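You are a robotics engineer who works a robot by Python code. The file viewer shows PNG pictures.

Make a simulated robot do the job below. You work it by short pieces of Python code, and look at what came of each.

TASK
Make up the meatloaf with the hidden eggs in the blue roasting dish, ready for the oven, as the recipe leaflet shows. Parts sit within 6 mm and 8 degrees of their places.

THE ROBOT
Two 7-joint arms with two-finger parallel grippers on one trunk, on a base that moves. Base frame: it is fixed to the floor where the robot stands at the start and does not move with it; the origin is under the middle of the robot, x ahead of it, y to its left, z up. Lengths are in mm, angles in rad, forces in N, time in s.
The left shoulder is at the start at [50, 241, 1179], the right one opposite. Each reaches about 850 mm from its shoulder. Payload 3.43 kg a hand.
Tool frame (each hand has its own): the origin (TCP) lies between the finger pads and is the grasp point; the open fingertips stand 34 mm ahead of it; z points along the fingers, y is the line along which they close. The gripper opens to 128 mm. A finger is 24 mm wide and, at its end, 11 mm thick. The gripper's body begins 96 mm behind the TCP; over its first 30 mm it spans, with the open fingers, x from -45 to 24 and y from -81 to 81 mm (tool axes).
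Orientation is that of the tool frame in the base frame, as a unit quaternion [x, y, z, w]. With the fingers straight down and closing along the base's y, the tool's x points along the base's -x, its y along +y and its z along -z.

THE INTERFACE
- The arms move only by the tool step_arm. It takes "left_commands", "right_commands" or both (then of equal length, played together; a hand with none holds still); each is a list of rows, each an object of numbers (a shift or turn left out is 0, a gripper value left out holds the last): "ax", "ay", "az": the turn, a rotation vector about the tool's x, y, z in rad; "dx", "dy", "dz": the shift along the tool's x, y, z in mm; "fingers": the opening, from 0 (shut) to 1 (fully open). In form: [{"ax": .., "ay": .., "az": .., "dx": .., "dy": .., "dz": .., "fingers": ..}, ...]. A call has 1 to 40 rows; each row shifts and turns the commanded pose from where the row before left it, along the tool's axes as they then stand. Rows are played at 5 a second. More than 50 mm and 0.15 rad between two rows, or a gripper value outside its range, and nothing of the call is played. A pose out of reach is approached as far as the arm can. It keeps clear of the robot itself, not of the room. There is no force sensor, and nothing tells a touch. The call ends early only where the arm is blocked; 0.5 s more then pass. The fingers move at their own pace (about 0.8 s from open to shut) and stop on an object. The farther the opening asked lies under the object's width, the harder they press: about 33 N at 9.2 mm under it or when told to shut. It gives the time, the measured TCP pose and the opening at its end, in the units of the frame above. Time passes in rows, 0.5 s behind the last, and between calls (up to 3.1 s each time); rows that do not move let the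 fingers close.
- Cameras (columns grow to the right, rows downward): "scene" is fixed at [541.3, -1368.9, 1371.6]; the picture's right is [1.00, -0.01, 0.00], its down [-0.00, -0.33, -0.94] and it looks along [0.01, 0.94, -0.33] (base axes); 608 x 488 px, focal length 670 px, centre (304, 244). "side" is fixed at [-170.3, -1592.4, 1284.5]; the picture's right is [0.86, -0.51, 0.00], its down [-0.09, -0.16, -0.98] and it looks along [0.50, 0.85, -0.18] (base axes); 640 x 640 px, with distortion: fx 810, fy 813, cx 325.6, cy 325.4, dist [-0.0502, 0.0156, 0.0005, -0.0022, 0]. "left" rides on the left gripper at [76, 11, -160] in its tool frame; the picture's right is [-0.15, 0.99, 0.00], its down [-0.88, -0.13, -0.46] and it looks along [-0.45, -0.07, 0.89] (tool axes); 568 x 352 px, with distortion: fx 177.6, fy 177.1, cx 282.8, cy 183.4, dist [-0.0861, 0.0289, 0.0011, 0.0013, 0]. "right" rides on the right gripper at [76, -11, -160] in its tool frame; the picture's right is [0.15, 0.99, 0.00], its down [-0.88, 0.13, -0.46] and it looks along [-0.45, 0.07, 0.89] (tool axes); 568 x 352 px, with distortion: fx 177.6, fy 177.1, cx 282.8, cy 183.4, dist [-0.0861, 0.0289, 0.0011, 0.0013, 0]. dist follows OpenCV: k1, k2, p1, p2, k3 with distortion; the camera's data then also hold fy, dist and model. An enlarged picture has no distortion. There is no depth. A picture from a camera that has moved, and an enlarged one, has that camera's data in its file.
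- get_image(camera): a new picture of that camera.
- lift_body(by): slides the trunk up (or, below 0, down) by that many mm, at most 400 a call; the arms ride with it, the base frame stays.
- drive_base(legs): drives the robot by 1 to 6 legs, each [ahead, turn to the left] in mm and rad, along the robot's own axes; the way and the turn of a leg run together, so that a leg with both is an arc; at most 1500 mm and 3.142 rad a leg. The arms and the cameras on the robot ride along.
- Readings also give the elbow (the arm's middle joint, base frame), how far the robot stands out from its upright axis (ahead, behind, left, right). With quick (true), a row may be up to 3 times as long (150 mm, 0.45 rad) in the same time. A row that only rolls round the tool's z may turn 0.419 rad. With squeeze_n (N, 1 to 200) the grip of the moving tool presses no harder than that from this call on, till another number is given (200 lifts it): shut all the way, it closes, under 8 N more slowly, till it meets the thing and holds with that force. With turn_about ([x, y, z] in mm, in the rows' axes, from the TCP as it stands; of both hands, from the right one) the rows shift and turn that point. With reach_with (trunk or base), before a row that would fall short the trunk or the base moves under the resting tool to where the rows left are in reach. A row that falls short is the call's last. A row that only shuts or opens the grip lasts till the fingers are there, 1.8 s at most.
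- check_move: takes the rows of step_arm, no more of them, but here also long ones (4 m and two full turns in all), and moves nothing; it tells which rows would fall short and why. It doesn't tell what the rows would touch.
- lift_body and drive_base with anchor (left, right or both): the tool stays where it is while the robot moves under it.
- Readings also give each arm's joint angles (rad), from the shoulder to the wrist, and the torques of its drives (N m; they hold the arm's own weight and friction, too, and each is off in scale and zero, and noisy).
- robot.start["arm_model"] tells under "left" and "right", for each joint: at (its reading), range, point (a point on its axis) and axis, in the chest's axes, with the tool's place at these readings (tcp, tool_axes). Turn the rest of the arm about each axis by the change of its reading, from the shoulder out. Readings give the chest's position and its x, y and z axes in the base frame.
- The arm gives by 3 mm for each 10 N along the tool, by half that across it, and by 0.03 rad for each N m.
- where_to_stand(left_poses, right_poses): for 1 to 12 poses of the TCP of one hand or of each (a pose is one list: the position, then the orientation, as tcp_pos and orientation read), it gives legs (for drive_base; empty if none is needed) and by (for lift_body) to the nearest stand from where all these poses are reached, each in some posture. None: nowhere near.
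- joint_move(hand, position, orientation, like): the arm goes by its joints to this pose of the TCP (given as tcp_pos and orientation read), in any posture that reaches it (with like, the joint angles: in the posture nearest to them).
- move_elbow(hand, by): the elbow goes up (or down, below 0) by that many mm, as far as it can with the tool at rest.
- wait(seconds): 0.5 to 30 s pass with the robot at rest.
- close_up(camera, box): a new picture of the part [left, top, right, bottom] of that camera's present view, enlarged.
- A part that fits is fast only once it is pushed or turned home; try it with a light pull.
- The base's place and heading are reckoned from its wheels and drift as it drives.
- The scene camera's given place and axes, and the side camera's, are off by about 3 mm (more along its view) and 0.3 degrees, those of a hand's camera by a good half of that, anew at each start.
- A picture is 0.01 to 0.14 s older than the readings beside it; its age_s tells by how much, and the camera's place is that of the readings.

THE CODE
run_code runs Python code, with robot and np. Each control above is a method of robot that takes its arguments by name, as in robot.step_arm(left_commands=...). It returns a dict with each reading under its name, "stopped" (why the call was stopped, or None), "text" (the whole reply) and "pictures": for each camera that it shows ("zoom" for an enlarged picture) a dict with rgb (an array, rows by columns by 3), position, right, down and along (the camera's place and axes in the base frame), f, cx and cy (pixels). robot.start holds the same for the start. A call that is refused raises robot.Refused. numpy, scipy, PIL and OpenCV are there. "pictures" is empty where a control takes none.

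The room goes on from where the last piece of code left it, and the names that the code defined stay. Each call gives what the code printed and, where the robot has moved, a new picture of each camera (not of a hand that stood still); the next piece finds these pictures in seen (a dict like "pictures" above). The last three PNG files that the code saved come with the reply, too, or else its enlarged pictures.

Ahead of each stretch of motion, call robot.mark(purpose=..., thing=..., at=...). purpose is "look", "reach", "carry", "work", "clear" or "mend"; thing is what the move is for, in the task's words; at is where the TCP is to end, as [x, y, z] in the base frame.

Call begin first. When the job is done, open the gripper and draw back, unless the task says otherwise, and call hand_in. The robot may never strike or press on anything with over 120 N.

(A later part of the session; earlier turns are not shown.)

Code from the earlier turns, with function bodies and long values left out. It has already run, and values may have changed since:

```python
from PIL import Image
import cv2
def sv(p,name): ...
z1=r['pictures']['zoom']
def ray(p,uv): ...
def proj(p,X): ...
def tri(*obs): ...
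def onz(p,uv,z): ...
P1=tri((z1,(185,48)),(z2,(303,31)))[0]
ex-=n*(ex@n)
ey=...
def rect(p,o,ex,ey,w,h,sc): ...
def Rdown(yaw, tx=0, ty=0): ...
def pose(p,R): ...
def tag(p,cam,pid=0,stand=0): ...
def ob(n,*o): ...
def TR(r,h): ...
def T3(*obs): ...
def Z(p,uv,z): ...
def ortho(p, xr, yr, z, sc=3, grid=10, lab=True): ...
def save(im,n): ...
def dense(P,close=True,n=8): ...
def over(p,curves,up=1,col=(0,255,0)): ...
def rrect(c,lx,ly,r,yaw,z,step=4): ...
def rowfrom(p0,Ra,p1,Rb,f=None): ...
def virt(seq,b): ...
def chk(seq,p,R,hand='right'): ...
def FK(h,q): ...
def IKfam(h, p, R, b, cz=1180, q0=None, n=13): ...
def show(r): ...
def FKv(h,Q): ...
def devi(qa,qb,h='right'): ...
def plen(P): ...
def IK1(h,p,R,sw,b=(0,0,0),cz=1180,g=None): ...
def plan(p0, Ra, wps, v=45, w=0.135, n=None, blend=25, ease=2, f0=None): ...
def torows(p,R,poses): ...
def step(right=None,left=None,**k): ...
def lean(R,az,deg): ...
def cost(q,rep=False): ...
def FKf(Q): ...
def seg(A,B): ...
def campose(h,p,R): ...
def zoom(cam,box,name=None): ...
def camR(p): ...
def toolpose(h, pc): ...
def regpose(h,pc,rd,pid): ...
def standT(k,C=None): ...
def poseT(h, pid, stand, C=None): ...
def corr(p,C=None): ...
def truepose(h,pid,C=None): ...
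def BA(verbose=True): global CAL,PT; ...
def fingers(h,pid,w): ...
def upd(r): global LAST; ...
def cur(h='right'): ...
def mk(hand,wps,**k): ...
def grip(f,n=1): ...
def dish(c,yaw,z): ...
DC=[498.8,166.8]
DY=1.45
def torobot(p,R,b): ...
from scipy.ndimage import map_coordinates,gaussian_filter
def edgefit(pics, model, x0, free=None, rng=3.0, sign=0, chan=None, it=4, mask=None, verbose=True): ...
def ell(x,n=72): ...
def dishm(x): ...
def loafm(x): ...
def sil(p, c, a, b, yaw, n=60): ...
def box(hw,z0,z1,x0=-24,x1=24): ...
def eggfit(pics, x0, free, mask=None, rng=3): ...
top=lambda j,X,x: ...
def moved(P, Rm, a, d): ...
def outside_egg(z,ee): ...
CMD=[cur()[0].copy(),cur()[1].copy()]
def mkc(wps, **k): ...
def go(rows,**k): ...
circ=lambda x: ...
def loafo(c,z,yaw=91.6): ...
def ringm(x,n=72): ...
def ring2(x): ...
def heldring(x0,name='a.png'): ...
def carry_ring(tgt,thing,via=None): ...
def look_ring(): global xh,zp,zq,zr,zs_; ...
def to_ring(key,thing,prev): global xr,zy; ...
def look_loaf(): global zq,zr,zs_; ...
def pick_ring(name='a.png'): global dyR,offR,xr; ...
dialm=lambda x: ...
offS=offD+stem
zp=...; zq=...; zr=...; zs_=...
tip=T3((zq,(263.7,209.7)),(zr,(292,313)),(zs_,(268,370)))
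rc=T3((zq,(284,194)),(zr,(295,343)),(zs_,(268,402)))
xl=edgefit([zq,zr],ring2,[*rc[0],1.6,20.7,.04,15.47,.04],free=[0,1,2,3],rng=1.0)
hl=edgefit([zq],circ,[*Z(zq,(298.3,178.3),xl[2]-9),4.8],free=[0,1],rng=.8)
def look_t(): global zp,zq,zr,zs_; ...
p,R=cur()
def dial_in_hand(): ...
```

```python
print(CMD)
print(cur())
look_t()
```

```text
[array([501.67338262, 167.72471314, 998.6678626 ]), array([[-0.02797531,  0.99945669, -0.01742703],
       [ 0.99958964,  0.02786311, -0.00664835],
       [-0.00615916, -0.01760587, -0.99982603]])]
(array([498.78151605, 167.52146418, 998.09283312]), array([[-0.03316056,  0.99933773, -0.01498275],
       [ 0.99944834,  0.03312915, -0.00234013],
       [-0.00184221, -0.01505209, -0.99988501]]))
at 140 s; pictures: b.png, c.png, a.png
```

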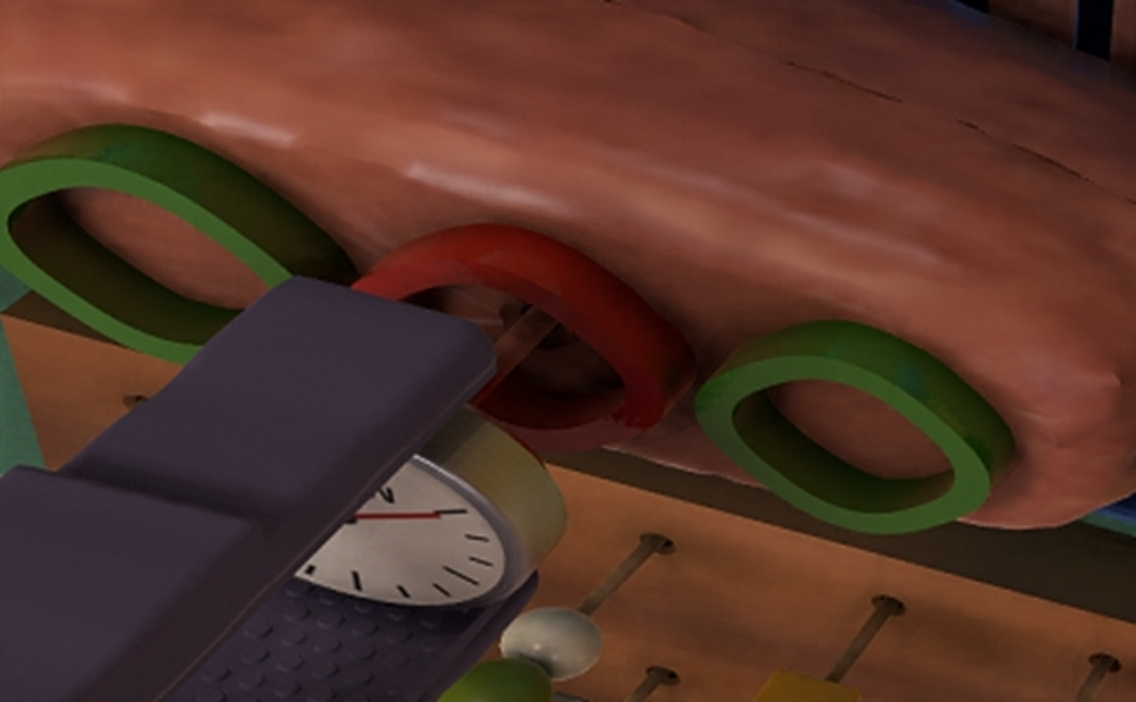

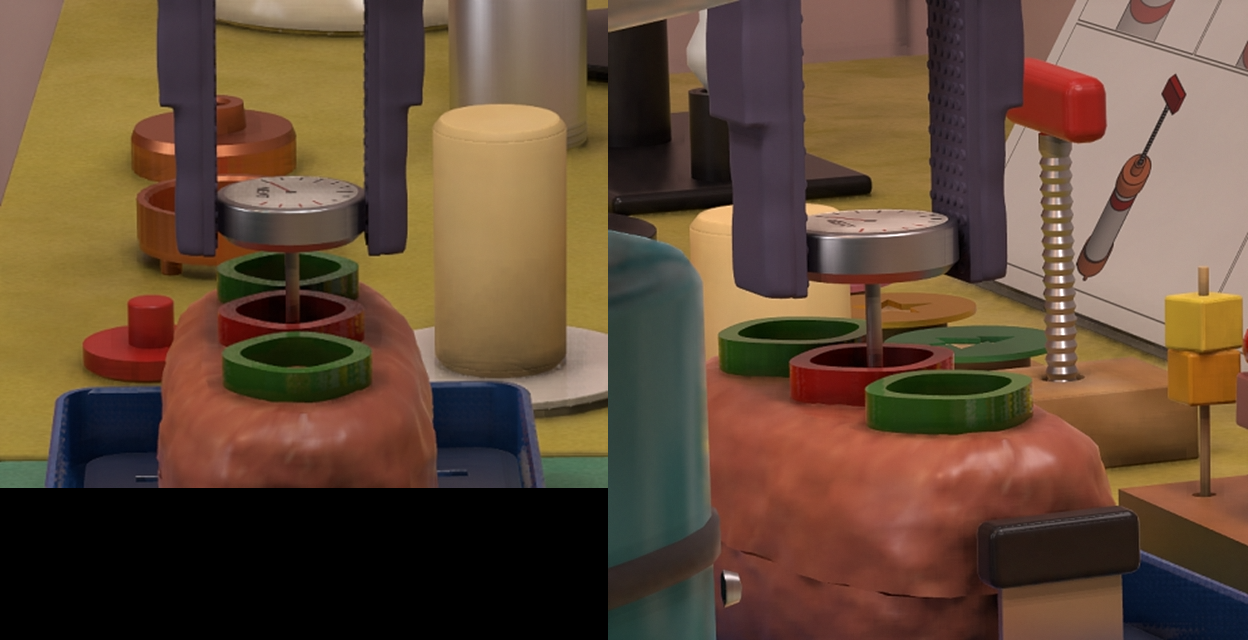

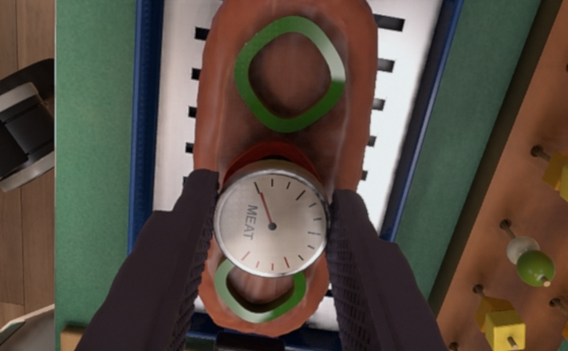

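```python
p0,R0=cur()
robot.mark(purpose='work',thing='thermometer',at=[499.5,167.5,995])
rows=mkc([(CMD[0]+np.array([0.5,0,-4.0]),CMD[1])],v=2)
print(rows)
r=go(rows)
print(cur()[0]-p0)
look_t()
```

```text
[{'dx': 0.0011832226989844305, 'dy': 0.06335020192222084, 'dz': 0.4433989578822802, 'ax': -3.543859255528034e-17, 'ay': -1.4605029984211484e-16, 'az': -1.3826054496786936e-15}, {'dx': 0.0023664453979719974, 'dy': 0.1267004038443281, 'dz': 0.8867979157645621, 'ax': 0.0, 'ay': 0.0, 'az': 0.0}, {'dx': 0.0035496680969557054, 'dy': 0.19005060576654695, 'dz': 1.3301968736467287, 'ax': 0.0, 'ay': 0.0, 'az': 0.0}, {'dx': 0.0023664453979719974, 'dy': 0.1267004038443281, 'dz': 0.8867979157645621, 'ax': 0.0, 'ay': 0.0, 'az': 0.0}, {'dx': 0.0011832226989859987, 'dy': 0.06335020192216405, 'dz': 0.44339895788228106, 'ax': 0.0, 'ay': 0.0, 'az': 0.0}]
left [ 249.8  399.6 1079.9] read [261.8, 402.9, 1079.5] yaw,tx,ty [124.61, 10.18, -12.28] w 127.9 q [1.92, 1.39, -1.52, 1.96, -1.51, 1.68, -2.57] elbow [-72.0, 337.0, 1200.0]
right [499.6 167.9 997.3] read [507.1, 168.7, 996.0] yaw,tx,ty [0.0, -0.18, -0.11] w 42.6 q [1.72, -0.04, -1.6, 1.14, -1.41, 1.61, 0.23] elbow [567.0, -126.0, 1221.0]
t 141.2 stopped None chest [155.9, -171.2, 1172.8] base [156.3, -173.8, 0.641] tq [17.33, -0.75, 3.04, -0.81, 0.05, 0.14, 0.1]
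   true-cmd [-2.6  0.2  2.7] [ 0.07 -0.25  0.3 ]
[ 0.78787227  0.41141216 -0.74297217]
at 141 s; pictures: scene, side, b.png, c.png, a.png
```

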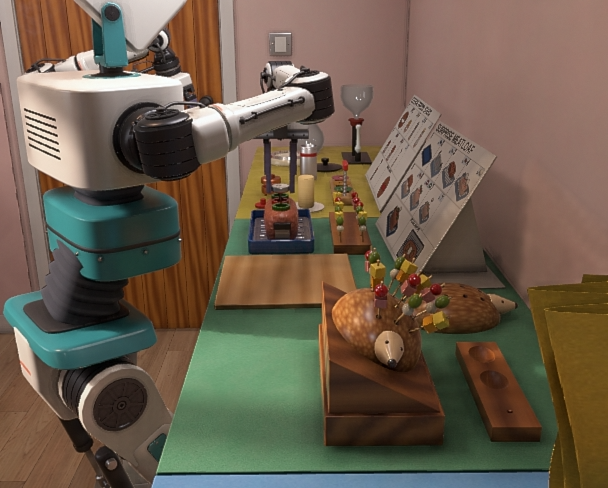

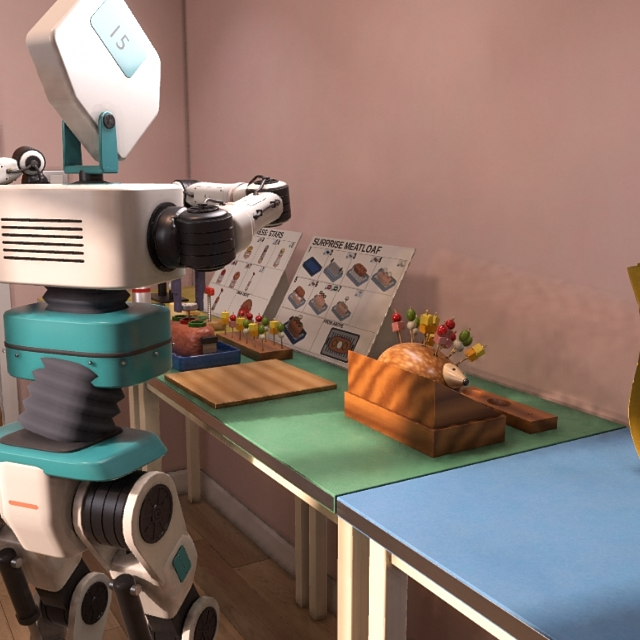

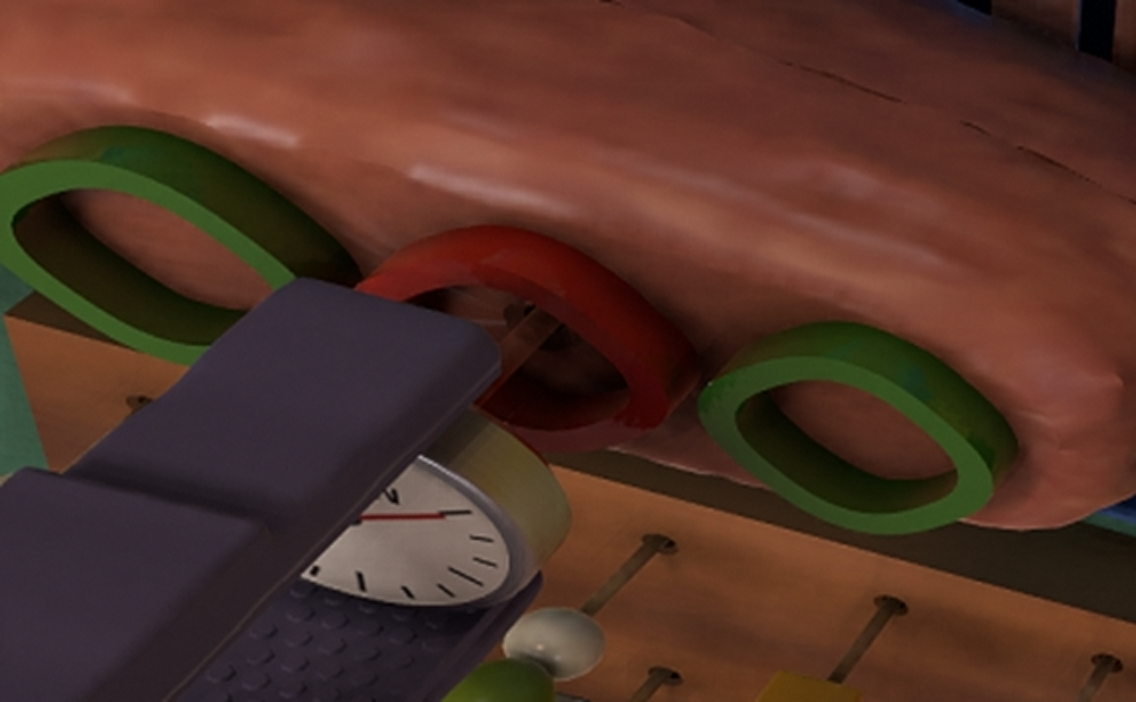

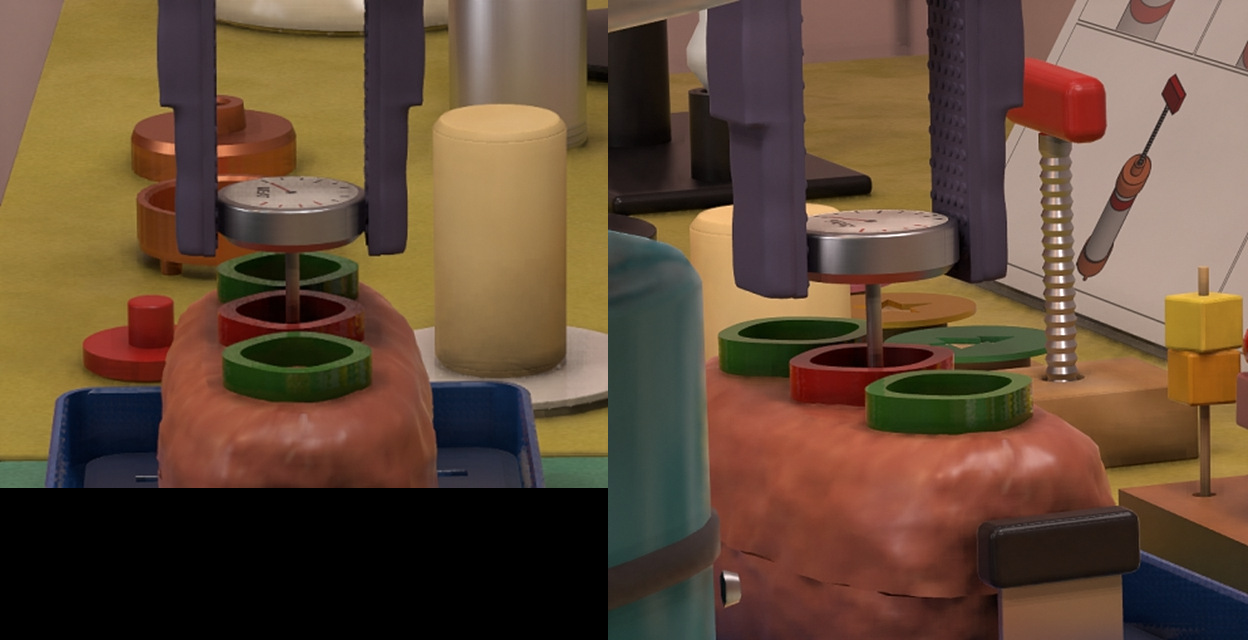

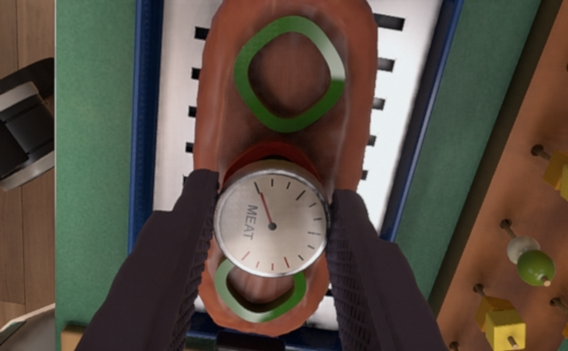

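```python
p0,R0=cur()
robot.mark(purpose='work',thing='thermometer',at=[499.6,167.9,996.5])
rows=mkc([(CMD[0]+np.array([0,0,-4.5]),CMD[1])],v=3)
r=go(rows)
print(cur()[0]-p0)
look_t()
```

```text
left [ 249.9  399.1 1079.2] read [261.6, 402.7, 1079.5] yaw,tx,ty [124.64, 10.01, -12.27] w 127.9 q [1.92, 1.39, -1.52, 1.96, -1.51, 1.68, -2.57] elbow [-72.0, 337.0, 1200.0]
right [500.4 168.1 997.1] read [507.4, 168.2, 995.9] yaw,tx,ty [0.07, 0.35, -0.0] w 42.7 q [1.72, -0.03, -1.59, 1.15, -1.41, 1.6, 0.23] elbow [570.0, -128.0, 1218.0]
t 142.3 stopped None chest [155.1, -170.7, 1173.5] base [156.3, -173.8, 0.641] tq [12.68, -0.47, 1.3, 0.22, -0.35, 0.24, 0.16]
   true-cmd [-1.8  0.4  6.9] [ 0.42 -0.25  0.36]
[ 0.80840581  0.19181099 -0.25966897]
at 142 s; pictures: scene, side, b.png, c.png, a.png
```

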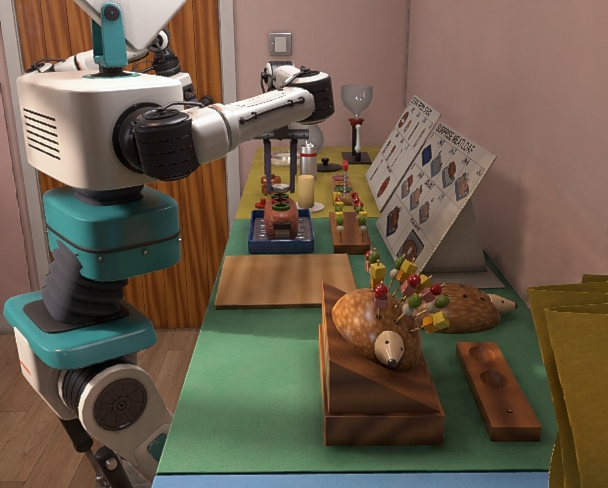

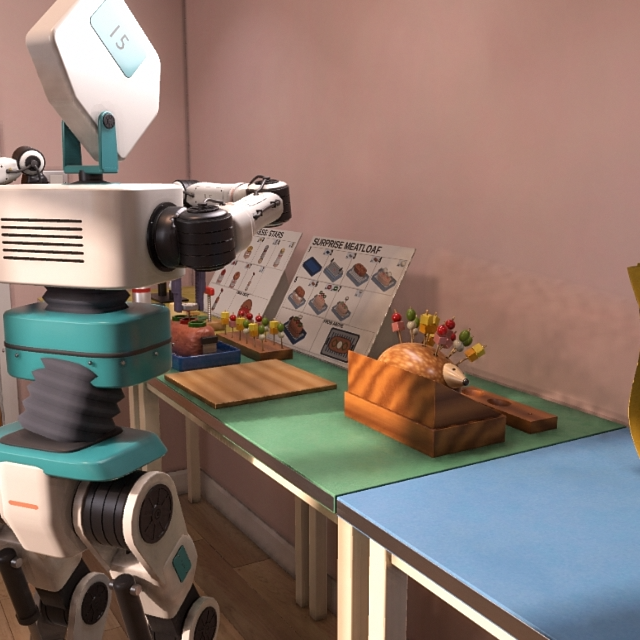

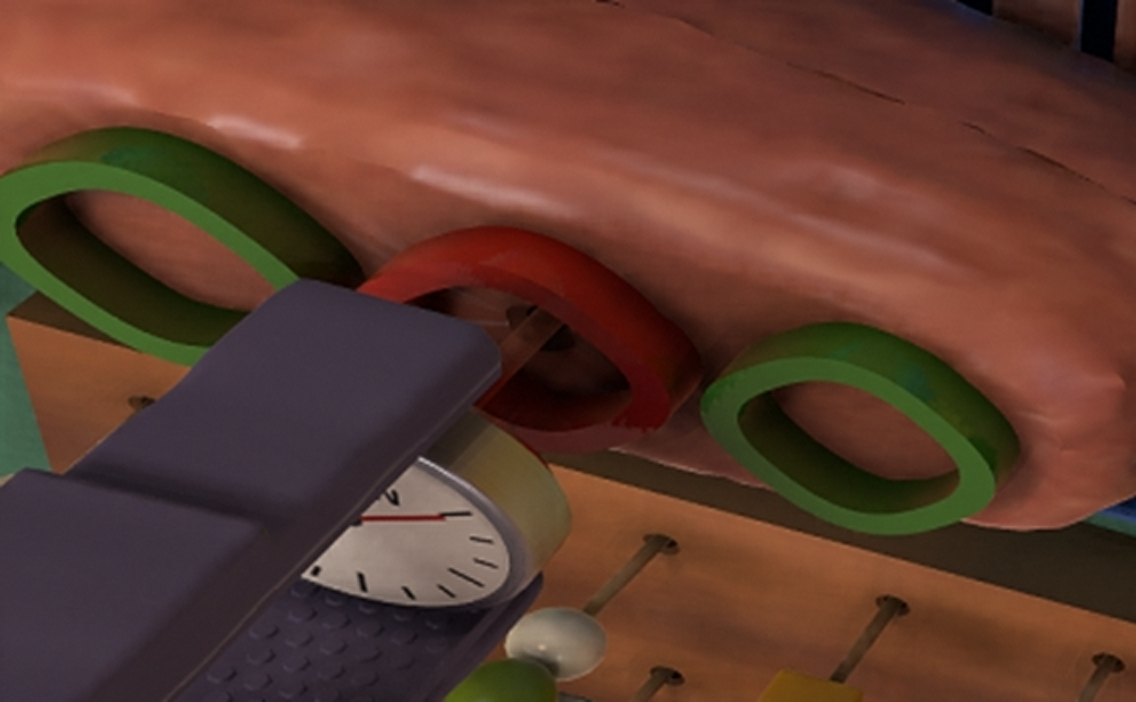

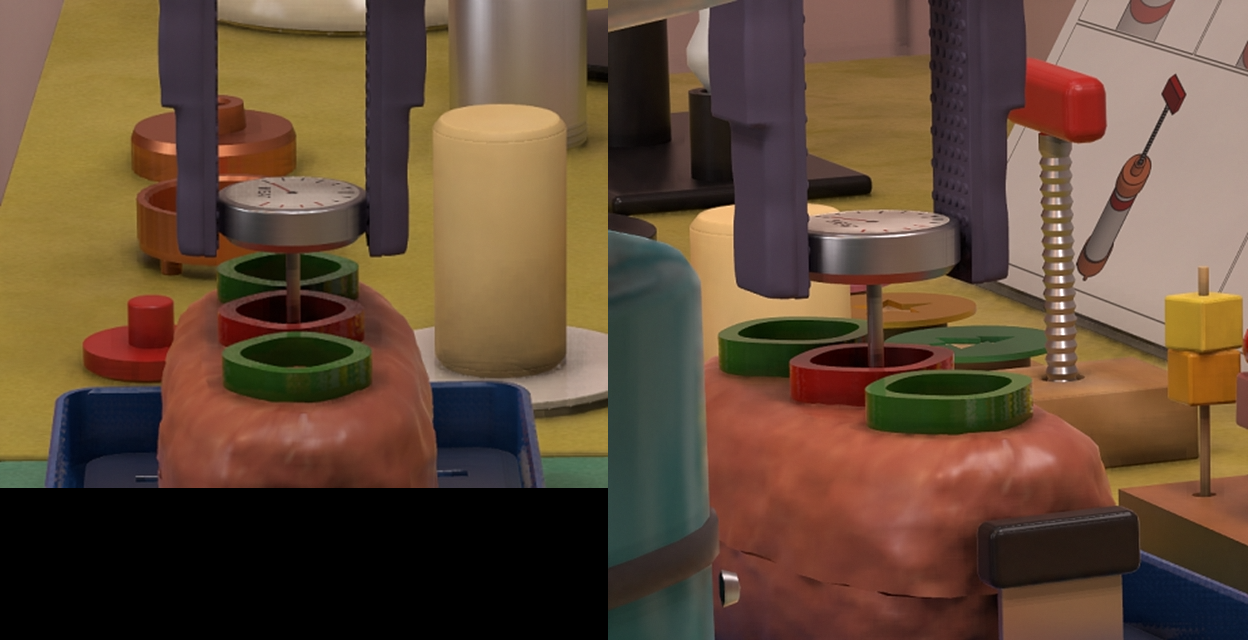

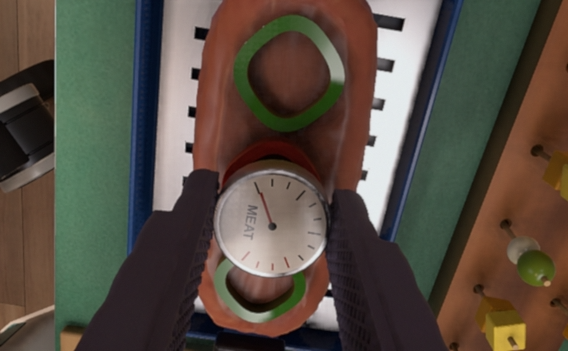

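```python
z1=zoom('side',[275,235,415,375],'a.png')
z2=zoom('side',[310,285,370,365],'b.png')
z3=zoom('scene',[375,125,500,275],'c.png')
```

```text
at 142 s; pictures: a.png, b.png, c.png
```

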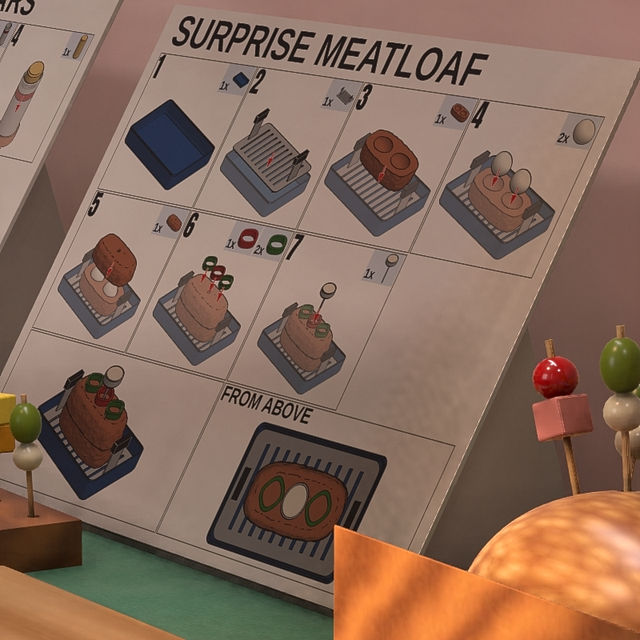

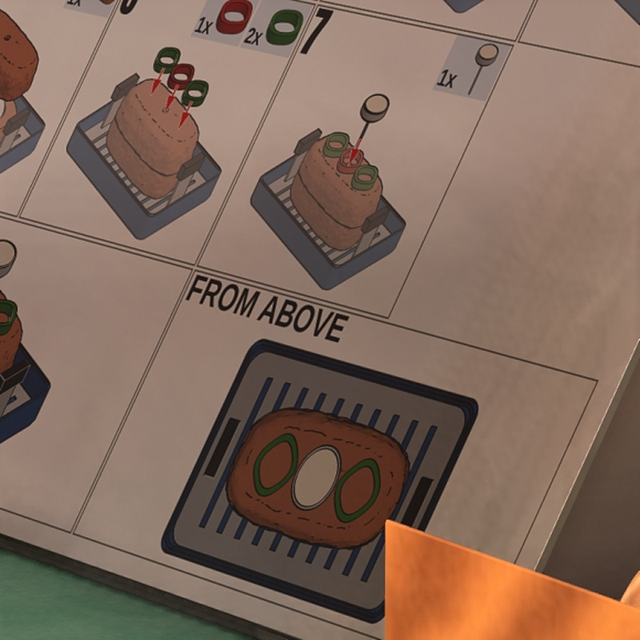

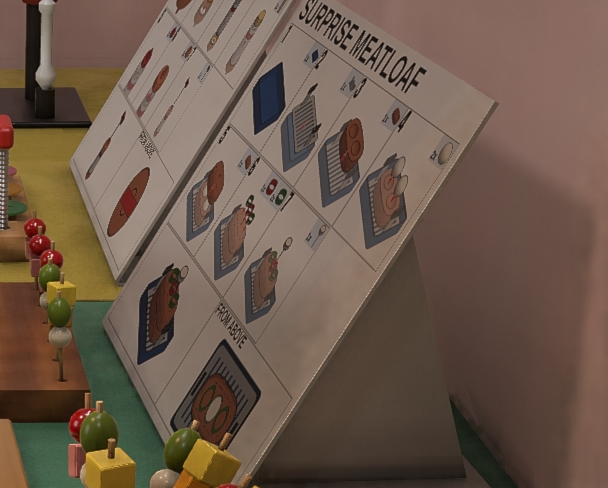

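```python
p0,R0=cur()
robot.mark(purpose='work',thing='thermometer (light pull)',at=[499.5,167.7,1000])
rows=mkc([(CMD[0]+np.array([0,0,12.0]),CMD[1])],v=5)
r=go(rows)
print(cur()[0]-p0)
look_t()
```

```text
left [ 251.8  399.2 1080. ] read [261.0, 403.8, 1079.7] yaw,tx,ty [124.5, 10.15, -12.51] w 127.9 q [1.92, 1.39, -1.52, 1.96, -1.51, 1.68, -2.57] elbow [-72.0, 337.0, 1200.0]
right [ 501.   167.3 1000.9] read [508.9, 169.7, 999.7] yaw,tx,ty [-0.03, -0.25, 0.28] w 42.6 q [1.72, -0.04, -1.59, 1.14, -1.4, 1.61, 0.23] elbow [566.0, -124.0, 1220.0]
t 143.5 stopped None chest [157.9, -169.8, 1175.0] base [156.3, -173.8, 0.641] tq [22.94, 0.45, 4.64, -0.63, 0.11, 0.05, 0.11]
   true-cmd [-1.2 -0.4 -1.3] [0.17 0.03 0.34]
[ 0.59173841 -0.78626748  3.77743244]
at 144 s; pictures: scene, right, side, b.png, c.png, a.png
```

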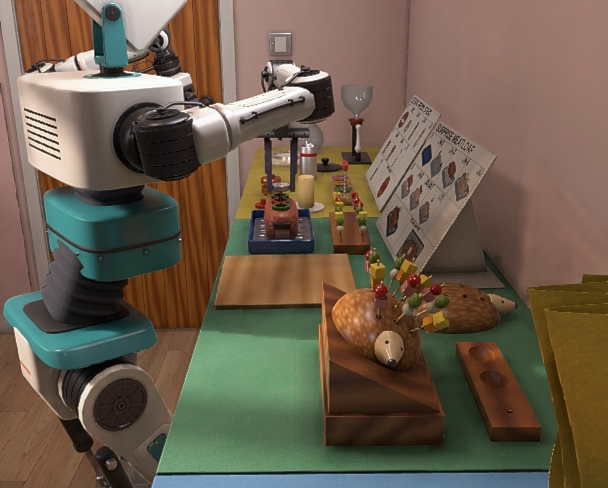

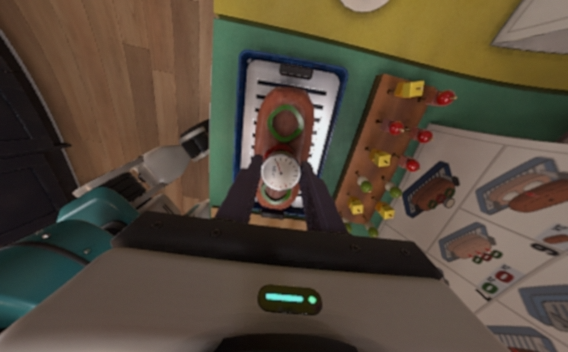

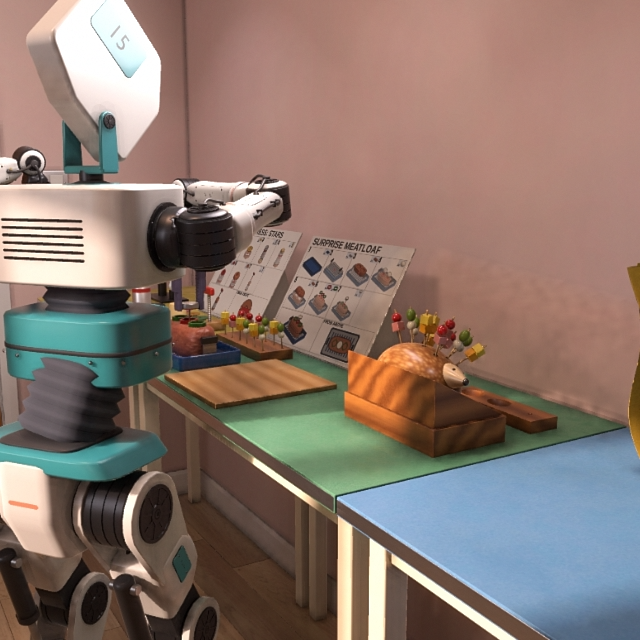

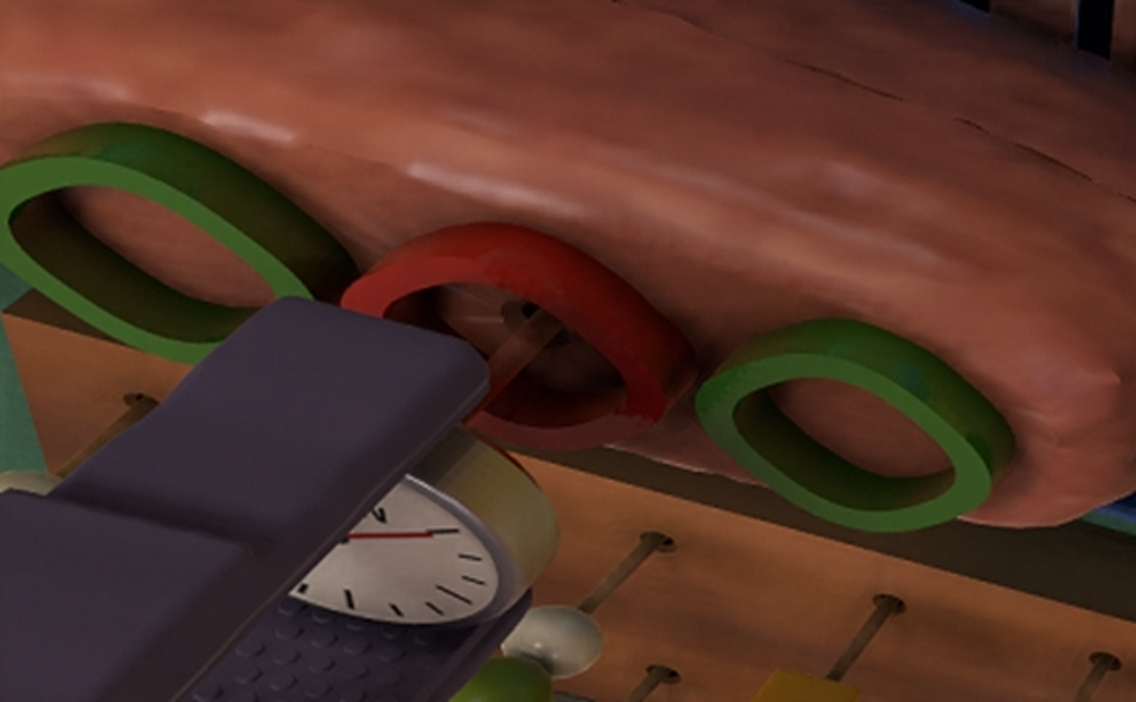

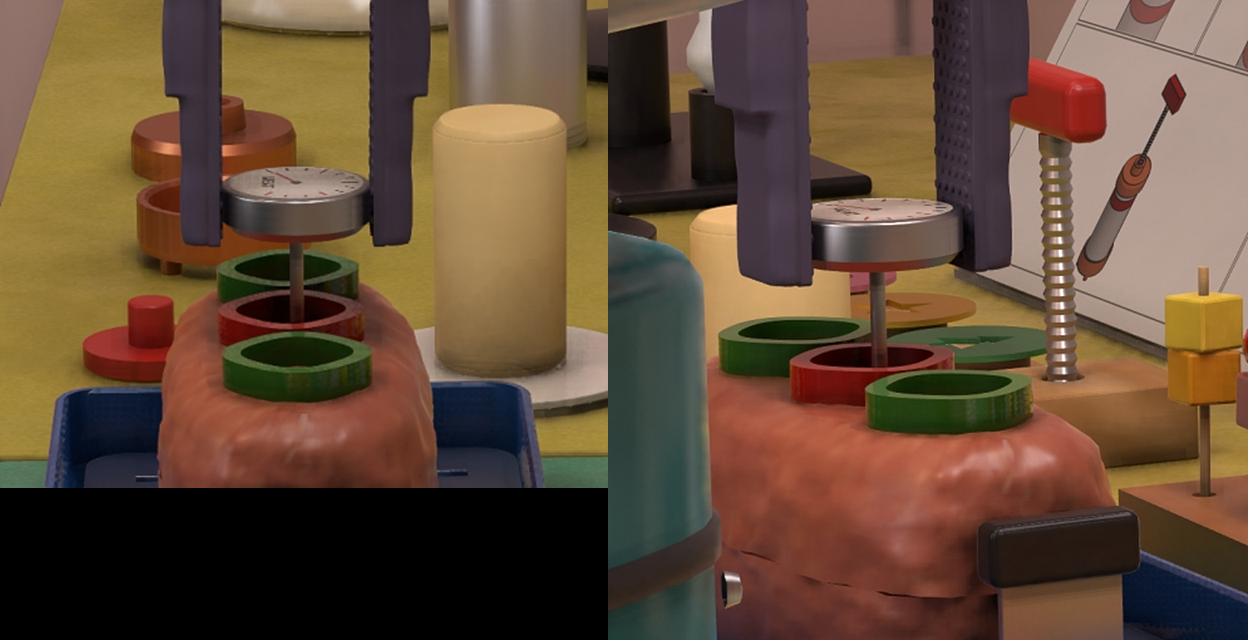

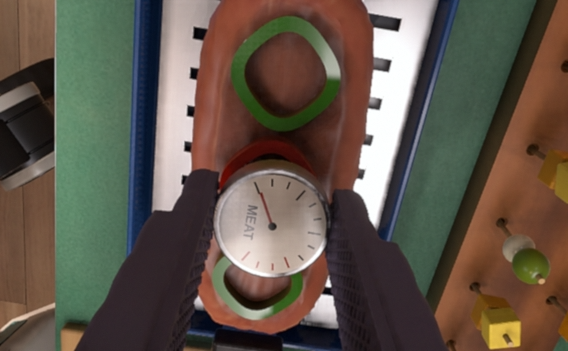

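```python
z1=zoom('right',[385,155,480,225],'a.png')
z2=zoom('side',[277,308,317,350],'b.png')
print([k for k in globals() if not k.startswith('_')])
for k in ('position','right','down','along','f','cx','cy'): print(k,z1[k])
```

```text
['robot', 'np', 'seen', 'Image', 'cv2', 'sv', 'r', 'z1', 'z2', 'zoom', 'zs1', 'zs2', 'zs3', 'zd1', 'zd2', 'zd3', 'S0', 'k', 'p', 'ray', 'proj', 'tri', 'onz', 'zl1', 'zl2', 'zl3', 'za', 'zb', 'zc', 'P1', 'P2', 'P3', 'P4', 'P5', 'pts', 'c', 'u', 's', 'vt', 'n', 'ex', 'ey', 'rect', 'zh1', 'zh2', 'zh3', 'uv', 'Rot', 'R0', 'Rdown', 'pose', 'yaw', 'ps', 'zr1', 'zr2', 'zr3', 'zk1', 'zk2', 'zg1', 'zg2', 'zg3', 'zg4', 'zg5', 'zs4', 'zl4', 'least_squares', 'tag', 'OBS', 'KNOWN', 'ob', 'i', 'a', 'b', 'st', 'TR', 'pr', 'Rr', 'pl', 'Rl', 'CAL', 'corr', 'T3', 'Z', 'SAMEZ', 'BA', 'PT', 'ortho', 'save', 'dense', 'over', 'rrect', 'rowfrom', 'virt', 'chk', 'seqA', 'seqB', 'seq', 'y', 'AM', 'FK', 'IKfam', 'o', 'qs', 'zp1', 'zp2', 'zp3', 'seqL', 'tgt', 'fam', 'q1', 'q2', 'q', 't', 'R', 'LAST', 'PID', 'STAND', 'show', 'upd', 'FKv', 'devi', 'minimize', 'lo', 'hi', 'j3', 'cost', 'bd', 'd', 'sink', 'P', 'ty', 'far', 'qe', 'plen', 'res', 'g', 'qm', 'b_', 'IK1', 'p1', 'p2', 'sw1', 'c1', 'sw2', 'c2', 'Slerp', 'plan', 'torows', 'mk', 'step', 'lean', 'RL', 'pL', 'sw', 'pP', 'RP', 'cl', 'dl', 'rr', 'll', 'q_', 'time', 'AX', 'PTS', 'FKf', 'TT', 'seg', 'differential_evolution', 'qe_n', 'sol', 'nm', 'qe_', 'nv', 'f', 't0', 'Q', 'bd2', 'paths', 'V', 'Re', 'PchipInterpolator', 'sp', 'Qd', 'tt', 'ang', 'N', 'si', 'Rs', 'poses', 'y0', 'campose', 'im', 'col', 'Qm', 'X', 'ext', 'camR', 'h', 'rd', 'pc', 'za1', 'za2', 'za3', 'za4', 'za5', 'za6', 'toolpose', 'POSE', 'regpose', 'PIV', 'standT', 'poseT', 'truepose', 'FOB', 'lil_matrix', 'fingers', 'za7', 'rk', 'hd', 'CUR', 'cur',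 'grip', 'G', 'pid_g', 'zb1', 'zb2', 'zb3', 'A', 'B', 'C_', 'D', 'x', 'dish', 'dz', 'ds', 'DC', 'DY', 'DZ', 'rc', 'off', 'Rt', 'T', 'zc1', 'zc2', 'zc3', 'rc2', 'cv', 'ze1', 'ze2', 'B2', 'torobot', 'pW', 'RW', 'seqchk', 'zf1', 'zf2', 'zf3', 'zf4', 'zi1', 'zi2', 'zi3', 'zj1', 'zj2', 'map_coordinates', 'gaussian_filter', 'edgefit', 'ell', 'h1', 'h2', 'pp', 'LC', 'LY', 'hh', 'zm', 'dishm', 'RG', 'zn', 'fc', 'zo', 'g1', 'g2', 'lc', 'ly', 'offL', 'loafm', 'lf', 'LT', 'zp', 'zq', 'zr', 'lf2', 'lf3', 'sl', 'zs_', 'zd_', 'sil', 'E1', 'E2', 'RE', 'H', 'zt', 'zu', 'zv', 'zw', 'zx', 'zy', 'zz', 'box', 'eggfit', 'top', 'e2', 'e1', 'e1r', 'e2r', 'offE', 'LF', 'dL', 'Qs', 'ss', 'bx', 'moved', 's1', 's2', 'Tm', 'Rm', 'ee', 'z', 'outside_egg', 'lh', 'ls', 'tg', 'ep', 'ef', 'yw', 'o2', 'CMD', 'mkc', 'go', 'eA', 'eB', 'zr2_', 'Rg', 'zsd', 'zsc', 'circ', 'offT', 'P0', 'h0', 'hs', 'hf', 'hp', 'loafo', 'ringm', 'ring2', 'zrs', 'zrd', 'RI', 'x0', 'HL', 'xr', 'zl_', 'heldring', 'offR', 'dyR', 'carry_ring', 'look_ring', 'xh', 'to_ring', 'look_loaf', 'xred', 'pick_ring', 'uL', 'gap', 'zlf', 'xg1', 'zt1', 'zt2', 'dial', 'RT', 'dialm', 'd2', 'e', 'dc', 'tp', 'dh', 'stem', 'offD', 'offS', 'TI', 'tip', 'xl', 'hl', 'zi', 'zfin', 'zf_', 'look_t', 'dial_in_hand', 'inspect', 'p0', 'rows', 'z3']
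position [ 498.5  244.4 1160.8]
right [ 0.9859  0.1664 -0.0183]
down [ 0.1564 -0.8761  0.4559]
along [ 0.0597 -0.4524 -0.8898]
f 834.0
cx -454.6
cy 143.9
at 144 s; pictures: a.png, b.png
```

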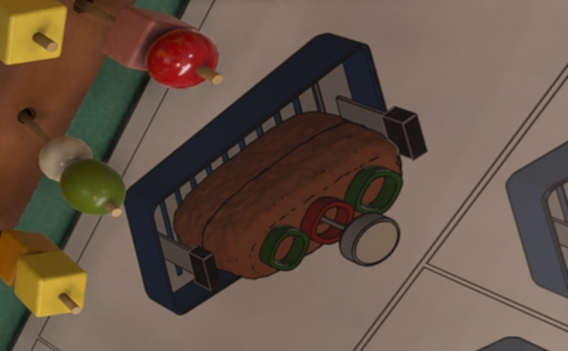

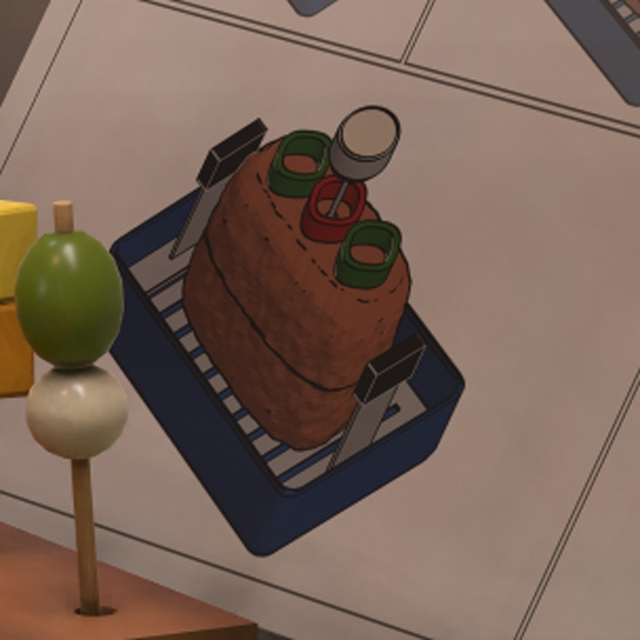

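```python
zA=zoom('side',[275,235,415,375],'a.png')
zB=zoom('scene',[375,125,500,275],'b.png')
print('dish',dish if not callable(dish) else None, DC, DY)
```

```text
dish None [498.8, 166.8] 1.45
at 144 s; pictures: a.png, b.png
```

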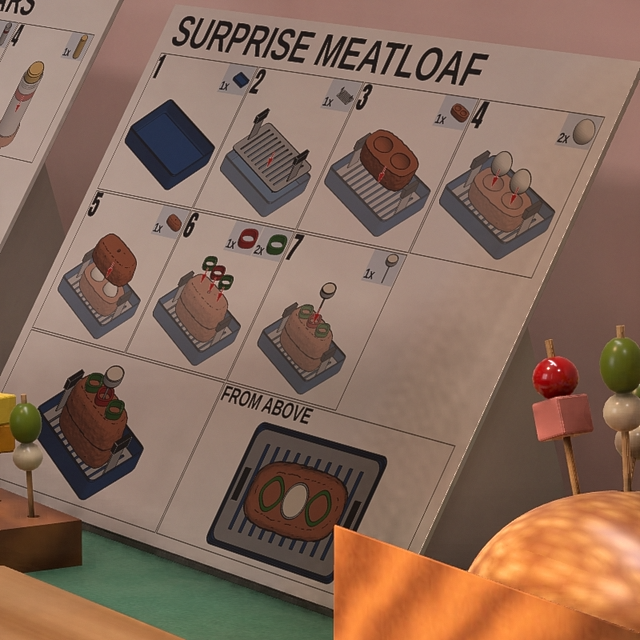

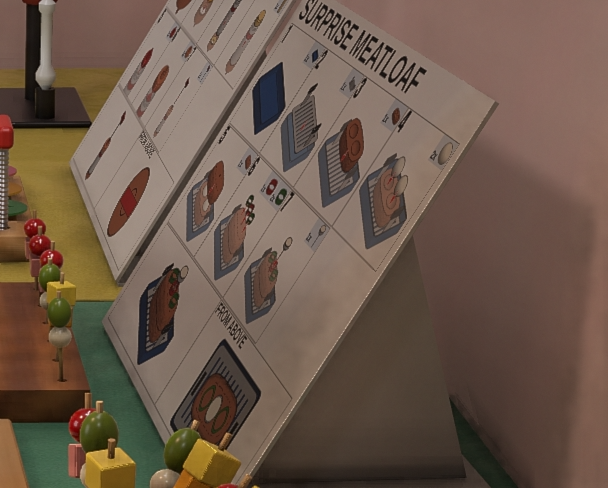

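```python
pairs=[((161,53),(290,25)),((604,117),(460,141)),((532,278),(377,270)),((455,445),(291,397)),((96,190),(226,126)),((222,379),(219,297))]
Pp=np.array([np.ravel(T3((zA,a),(zB,b))[0] if isinstance(T3((zA,a),(zB,b)),tuple) else T3((zA,a),(zB,b)))[:3] for a,b in pairs]);print(Pp.round(1))
c_=Pp.mean(0);n_=np.linalg.svd(Pp-c_)[2][2];print(n_,((Pp-c_)@n_).round(1))
ex_=Pp[1]-Pp[0];ex_-=n_*(ex_@n_);ex_/=np.linalg.norm(ex_);ey_=np.cross(n_,ex_);ey_*=-np.sign(ey_[2])
def onplane(p,uv):
    o,d=ray(corr(p),uv);return o+d*((c_-o)@n_)/(d@n_)
m1=onplane(z2,(300,330));m2=onplane(z1,(280,185))
I1=rect(corr(z2),m1-70*ex_-70*ey_,ex_,ey_,140,140,6);I2=rect(corr(z1),m2-70*ex_-70*ey_,ex_,ey_,140,140,6)
Image.fromarray(I1).save('a.png');Image.fromarray(I2).save('b.png')
```

```text
[[ 868.   249.1 1087.1]
 [ 889.4 -148.  1088.5]
 [ 846.5 -151.  1013.2]
 [ 799.9 -155.8  936.9]
 [ 823.4  245.8 1011.7]
 [ 789.7   46.7  937.5]]
[-0.85870799 -0.0458237   0.51041235] [-0.   0.5 -0.9  0.4 -0.1  0.1]
at 144 s; pictures: a.png, b.png
```

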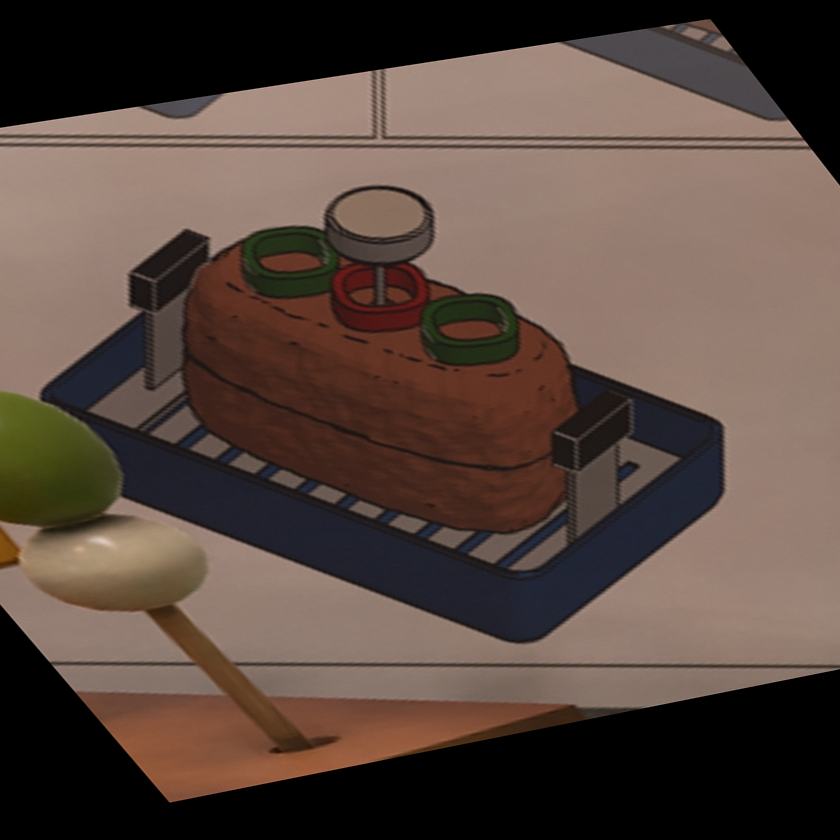

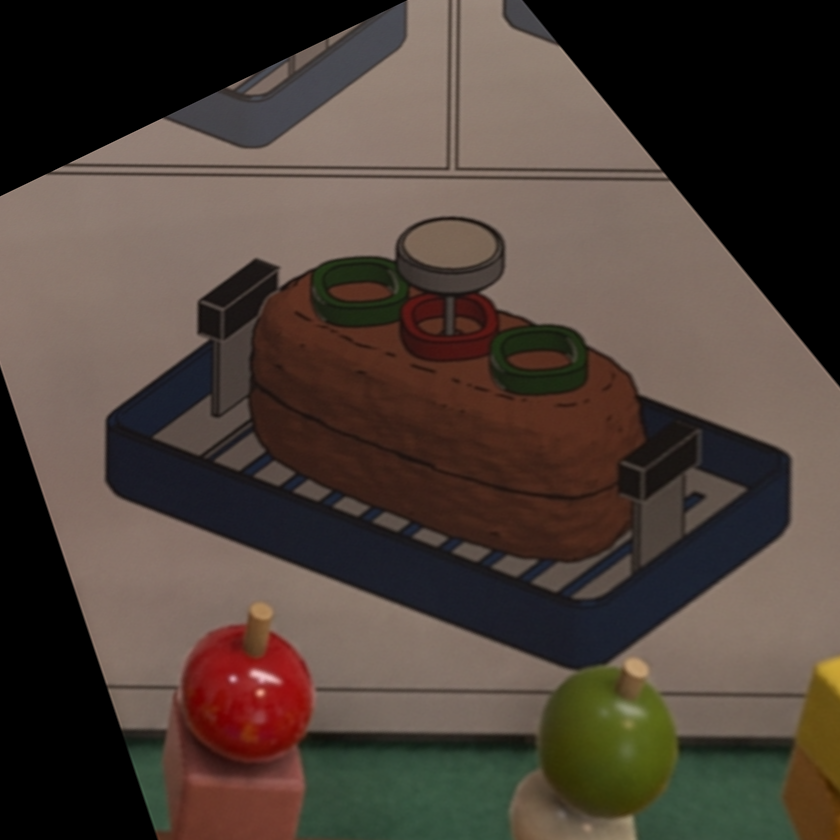

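```python
zS=zoom('scene',[240,180,325,260],'a.png')
zD=zoom('side',[160,295,250,385],'b.png')
zR=zoom('right',[225,40,360,225],'c.png')
```

```text
at 144 s; pictures: a.png, b.png, c.png
```

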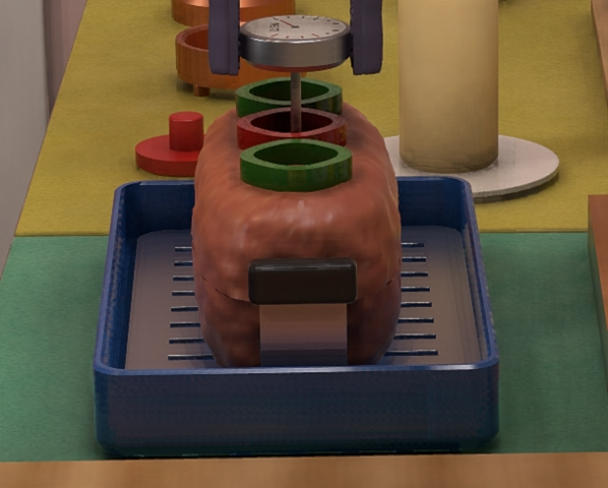

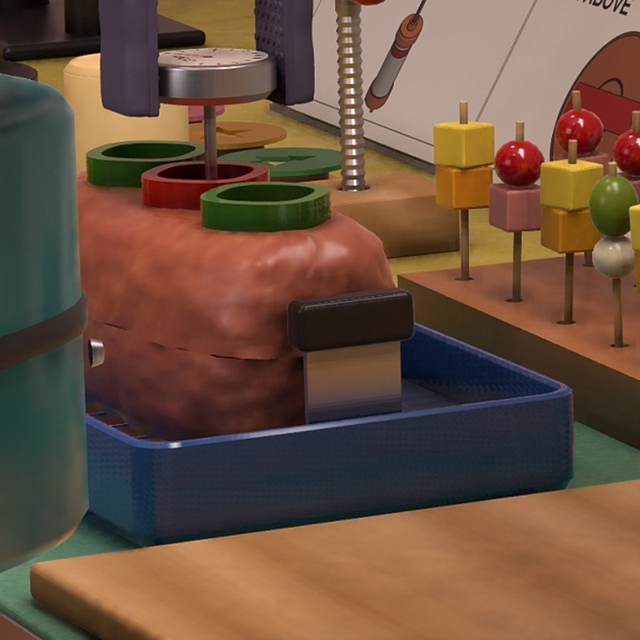

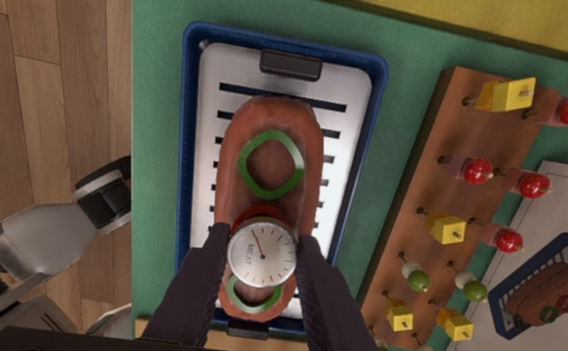

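```python
def dm(x): return rrect(x[:2],x[3],x[4],12,x[5],x[2],3)[:255]
# rough size from picked points
for uv in [(97,368),(498,360),(116,188),(470,180)]: print(np.round(Z(zS,uv,883),1))
print('near rim',np.round(Z(zS,(300,370),883),1),'far rim',np.round(Z(zS,(430,176),883),1),np.round(Z(zS,(160,180),883),1))
print('far rim right cam',np.round(Z(zR,(290,36),883),1),'near',np.round(Z(zR,(290,334),883),1))
print('left/right rim right cam',np.round(Z(zR,(179,150),883),1),np.round(Z(zR,(368,150),883),1))
print('dial',np.round(T3((zS,(294,26)),(zD,(218,57)))[0] if isinstance(T3((zS,(294,26)),(zD,(218,57))),tuple) else T3((zS,(294,26)),(zD,(218,57))),1))
print('ring',T3((zS,(292,121)),(zD,(206,174))))
print('handle',T3((zS,(302,263)),(zD,(350,296))))
```

```text
[427.8  50.  883. ]
[575.2  55.5 883. ]
[420.  282.4 883. ]
[569.1 290.5 883. ]
near rim [502.4  46.  883. ] far rim [552.2 296.9 883. ] [437.9 293.9 883. ]
far rim right cam [494.9 293.3 883. ] near [550.7  39.  883. ]
left/right rim right cam [422.1 203.3 883. ] [573.  231.3 883. ]
dial [499.4 160.8 982.6]
ring (array([497.7, 170.6, 942.3]), array([0.5, 0.5]))
handle (array([503.3,  62.4, 919.2]), array([0.3, 0.3]))
at 144 s; pictures: none, as the robot has not moved
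```

```python
robot.mark(purpose='work',thing='thermometer',at=[499.6,167.7,997.5])
rows=mkc([(np.array([501.9,167.7,995.5]),CMD[1])],v=4)
r=go(rows)
look_t()
```

```text
left [ 251.4  398.8 1080. ] read [260.7, 403.4, 1079.8] yaw,tx,ty [124.5, 10.16, -12.53] w 127.9 q [1.92, 1.39, -1.52, 1.96, -1.51, 1.68, -2.57] elbow [-72.0, 337.0, 1200.0]
right [499.5 166.8 998.2] read [508.4, 168.3, 996.9] yaw,tx,ty [-0.17, -0.08, 0.1] w 42.6 q [1.72, -0.03, -1.59, 1.15, -1.41, 1.61, 0.23] elbow [568.0, -125.0, 1216.0]
t 144.5 stopped None chest [157.5, -170.1, 1175.1] base [156.3, -173.8, 0.641] tq [18.01, -0.55, 3.66, -0.86, 0.0, -0.07, 0.03]
   true-cmd [-2.4 -0.9  2.7] [ 0.34 -0.15  0.2 ]
at 145 s; pictures: scene, right, side, b.png, c.png, a.png
```

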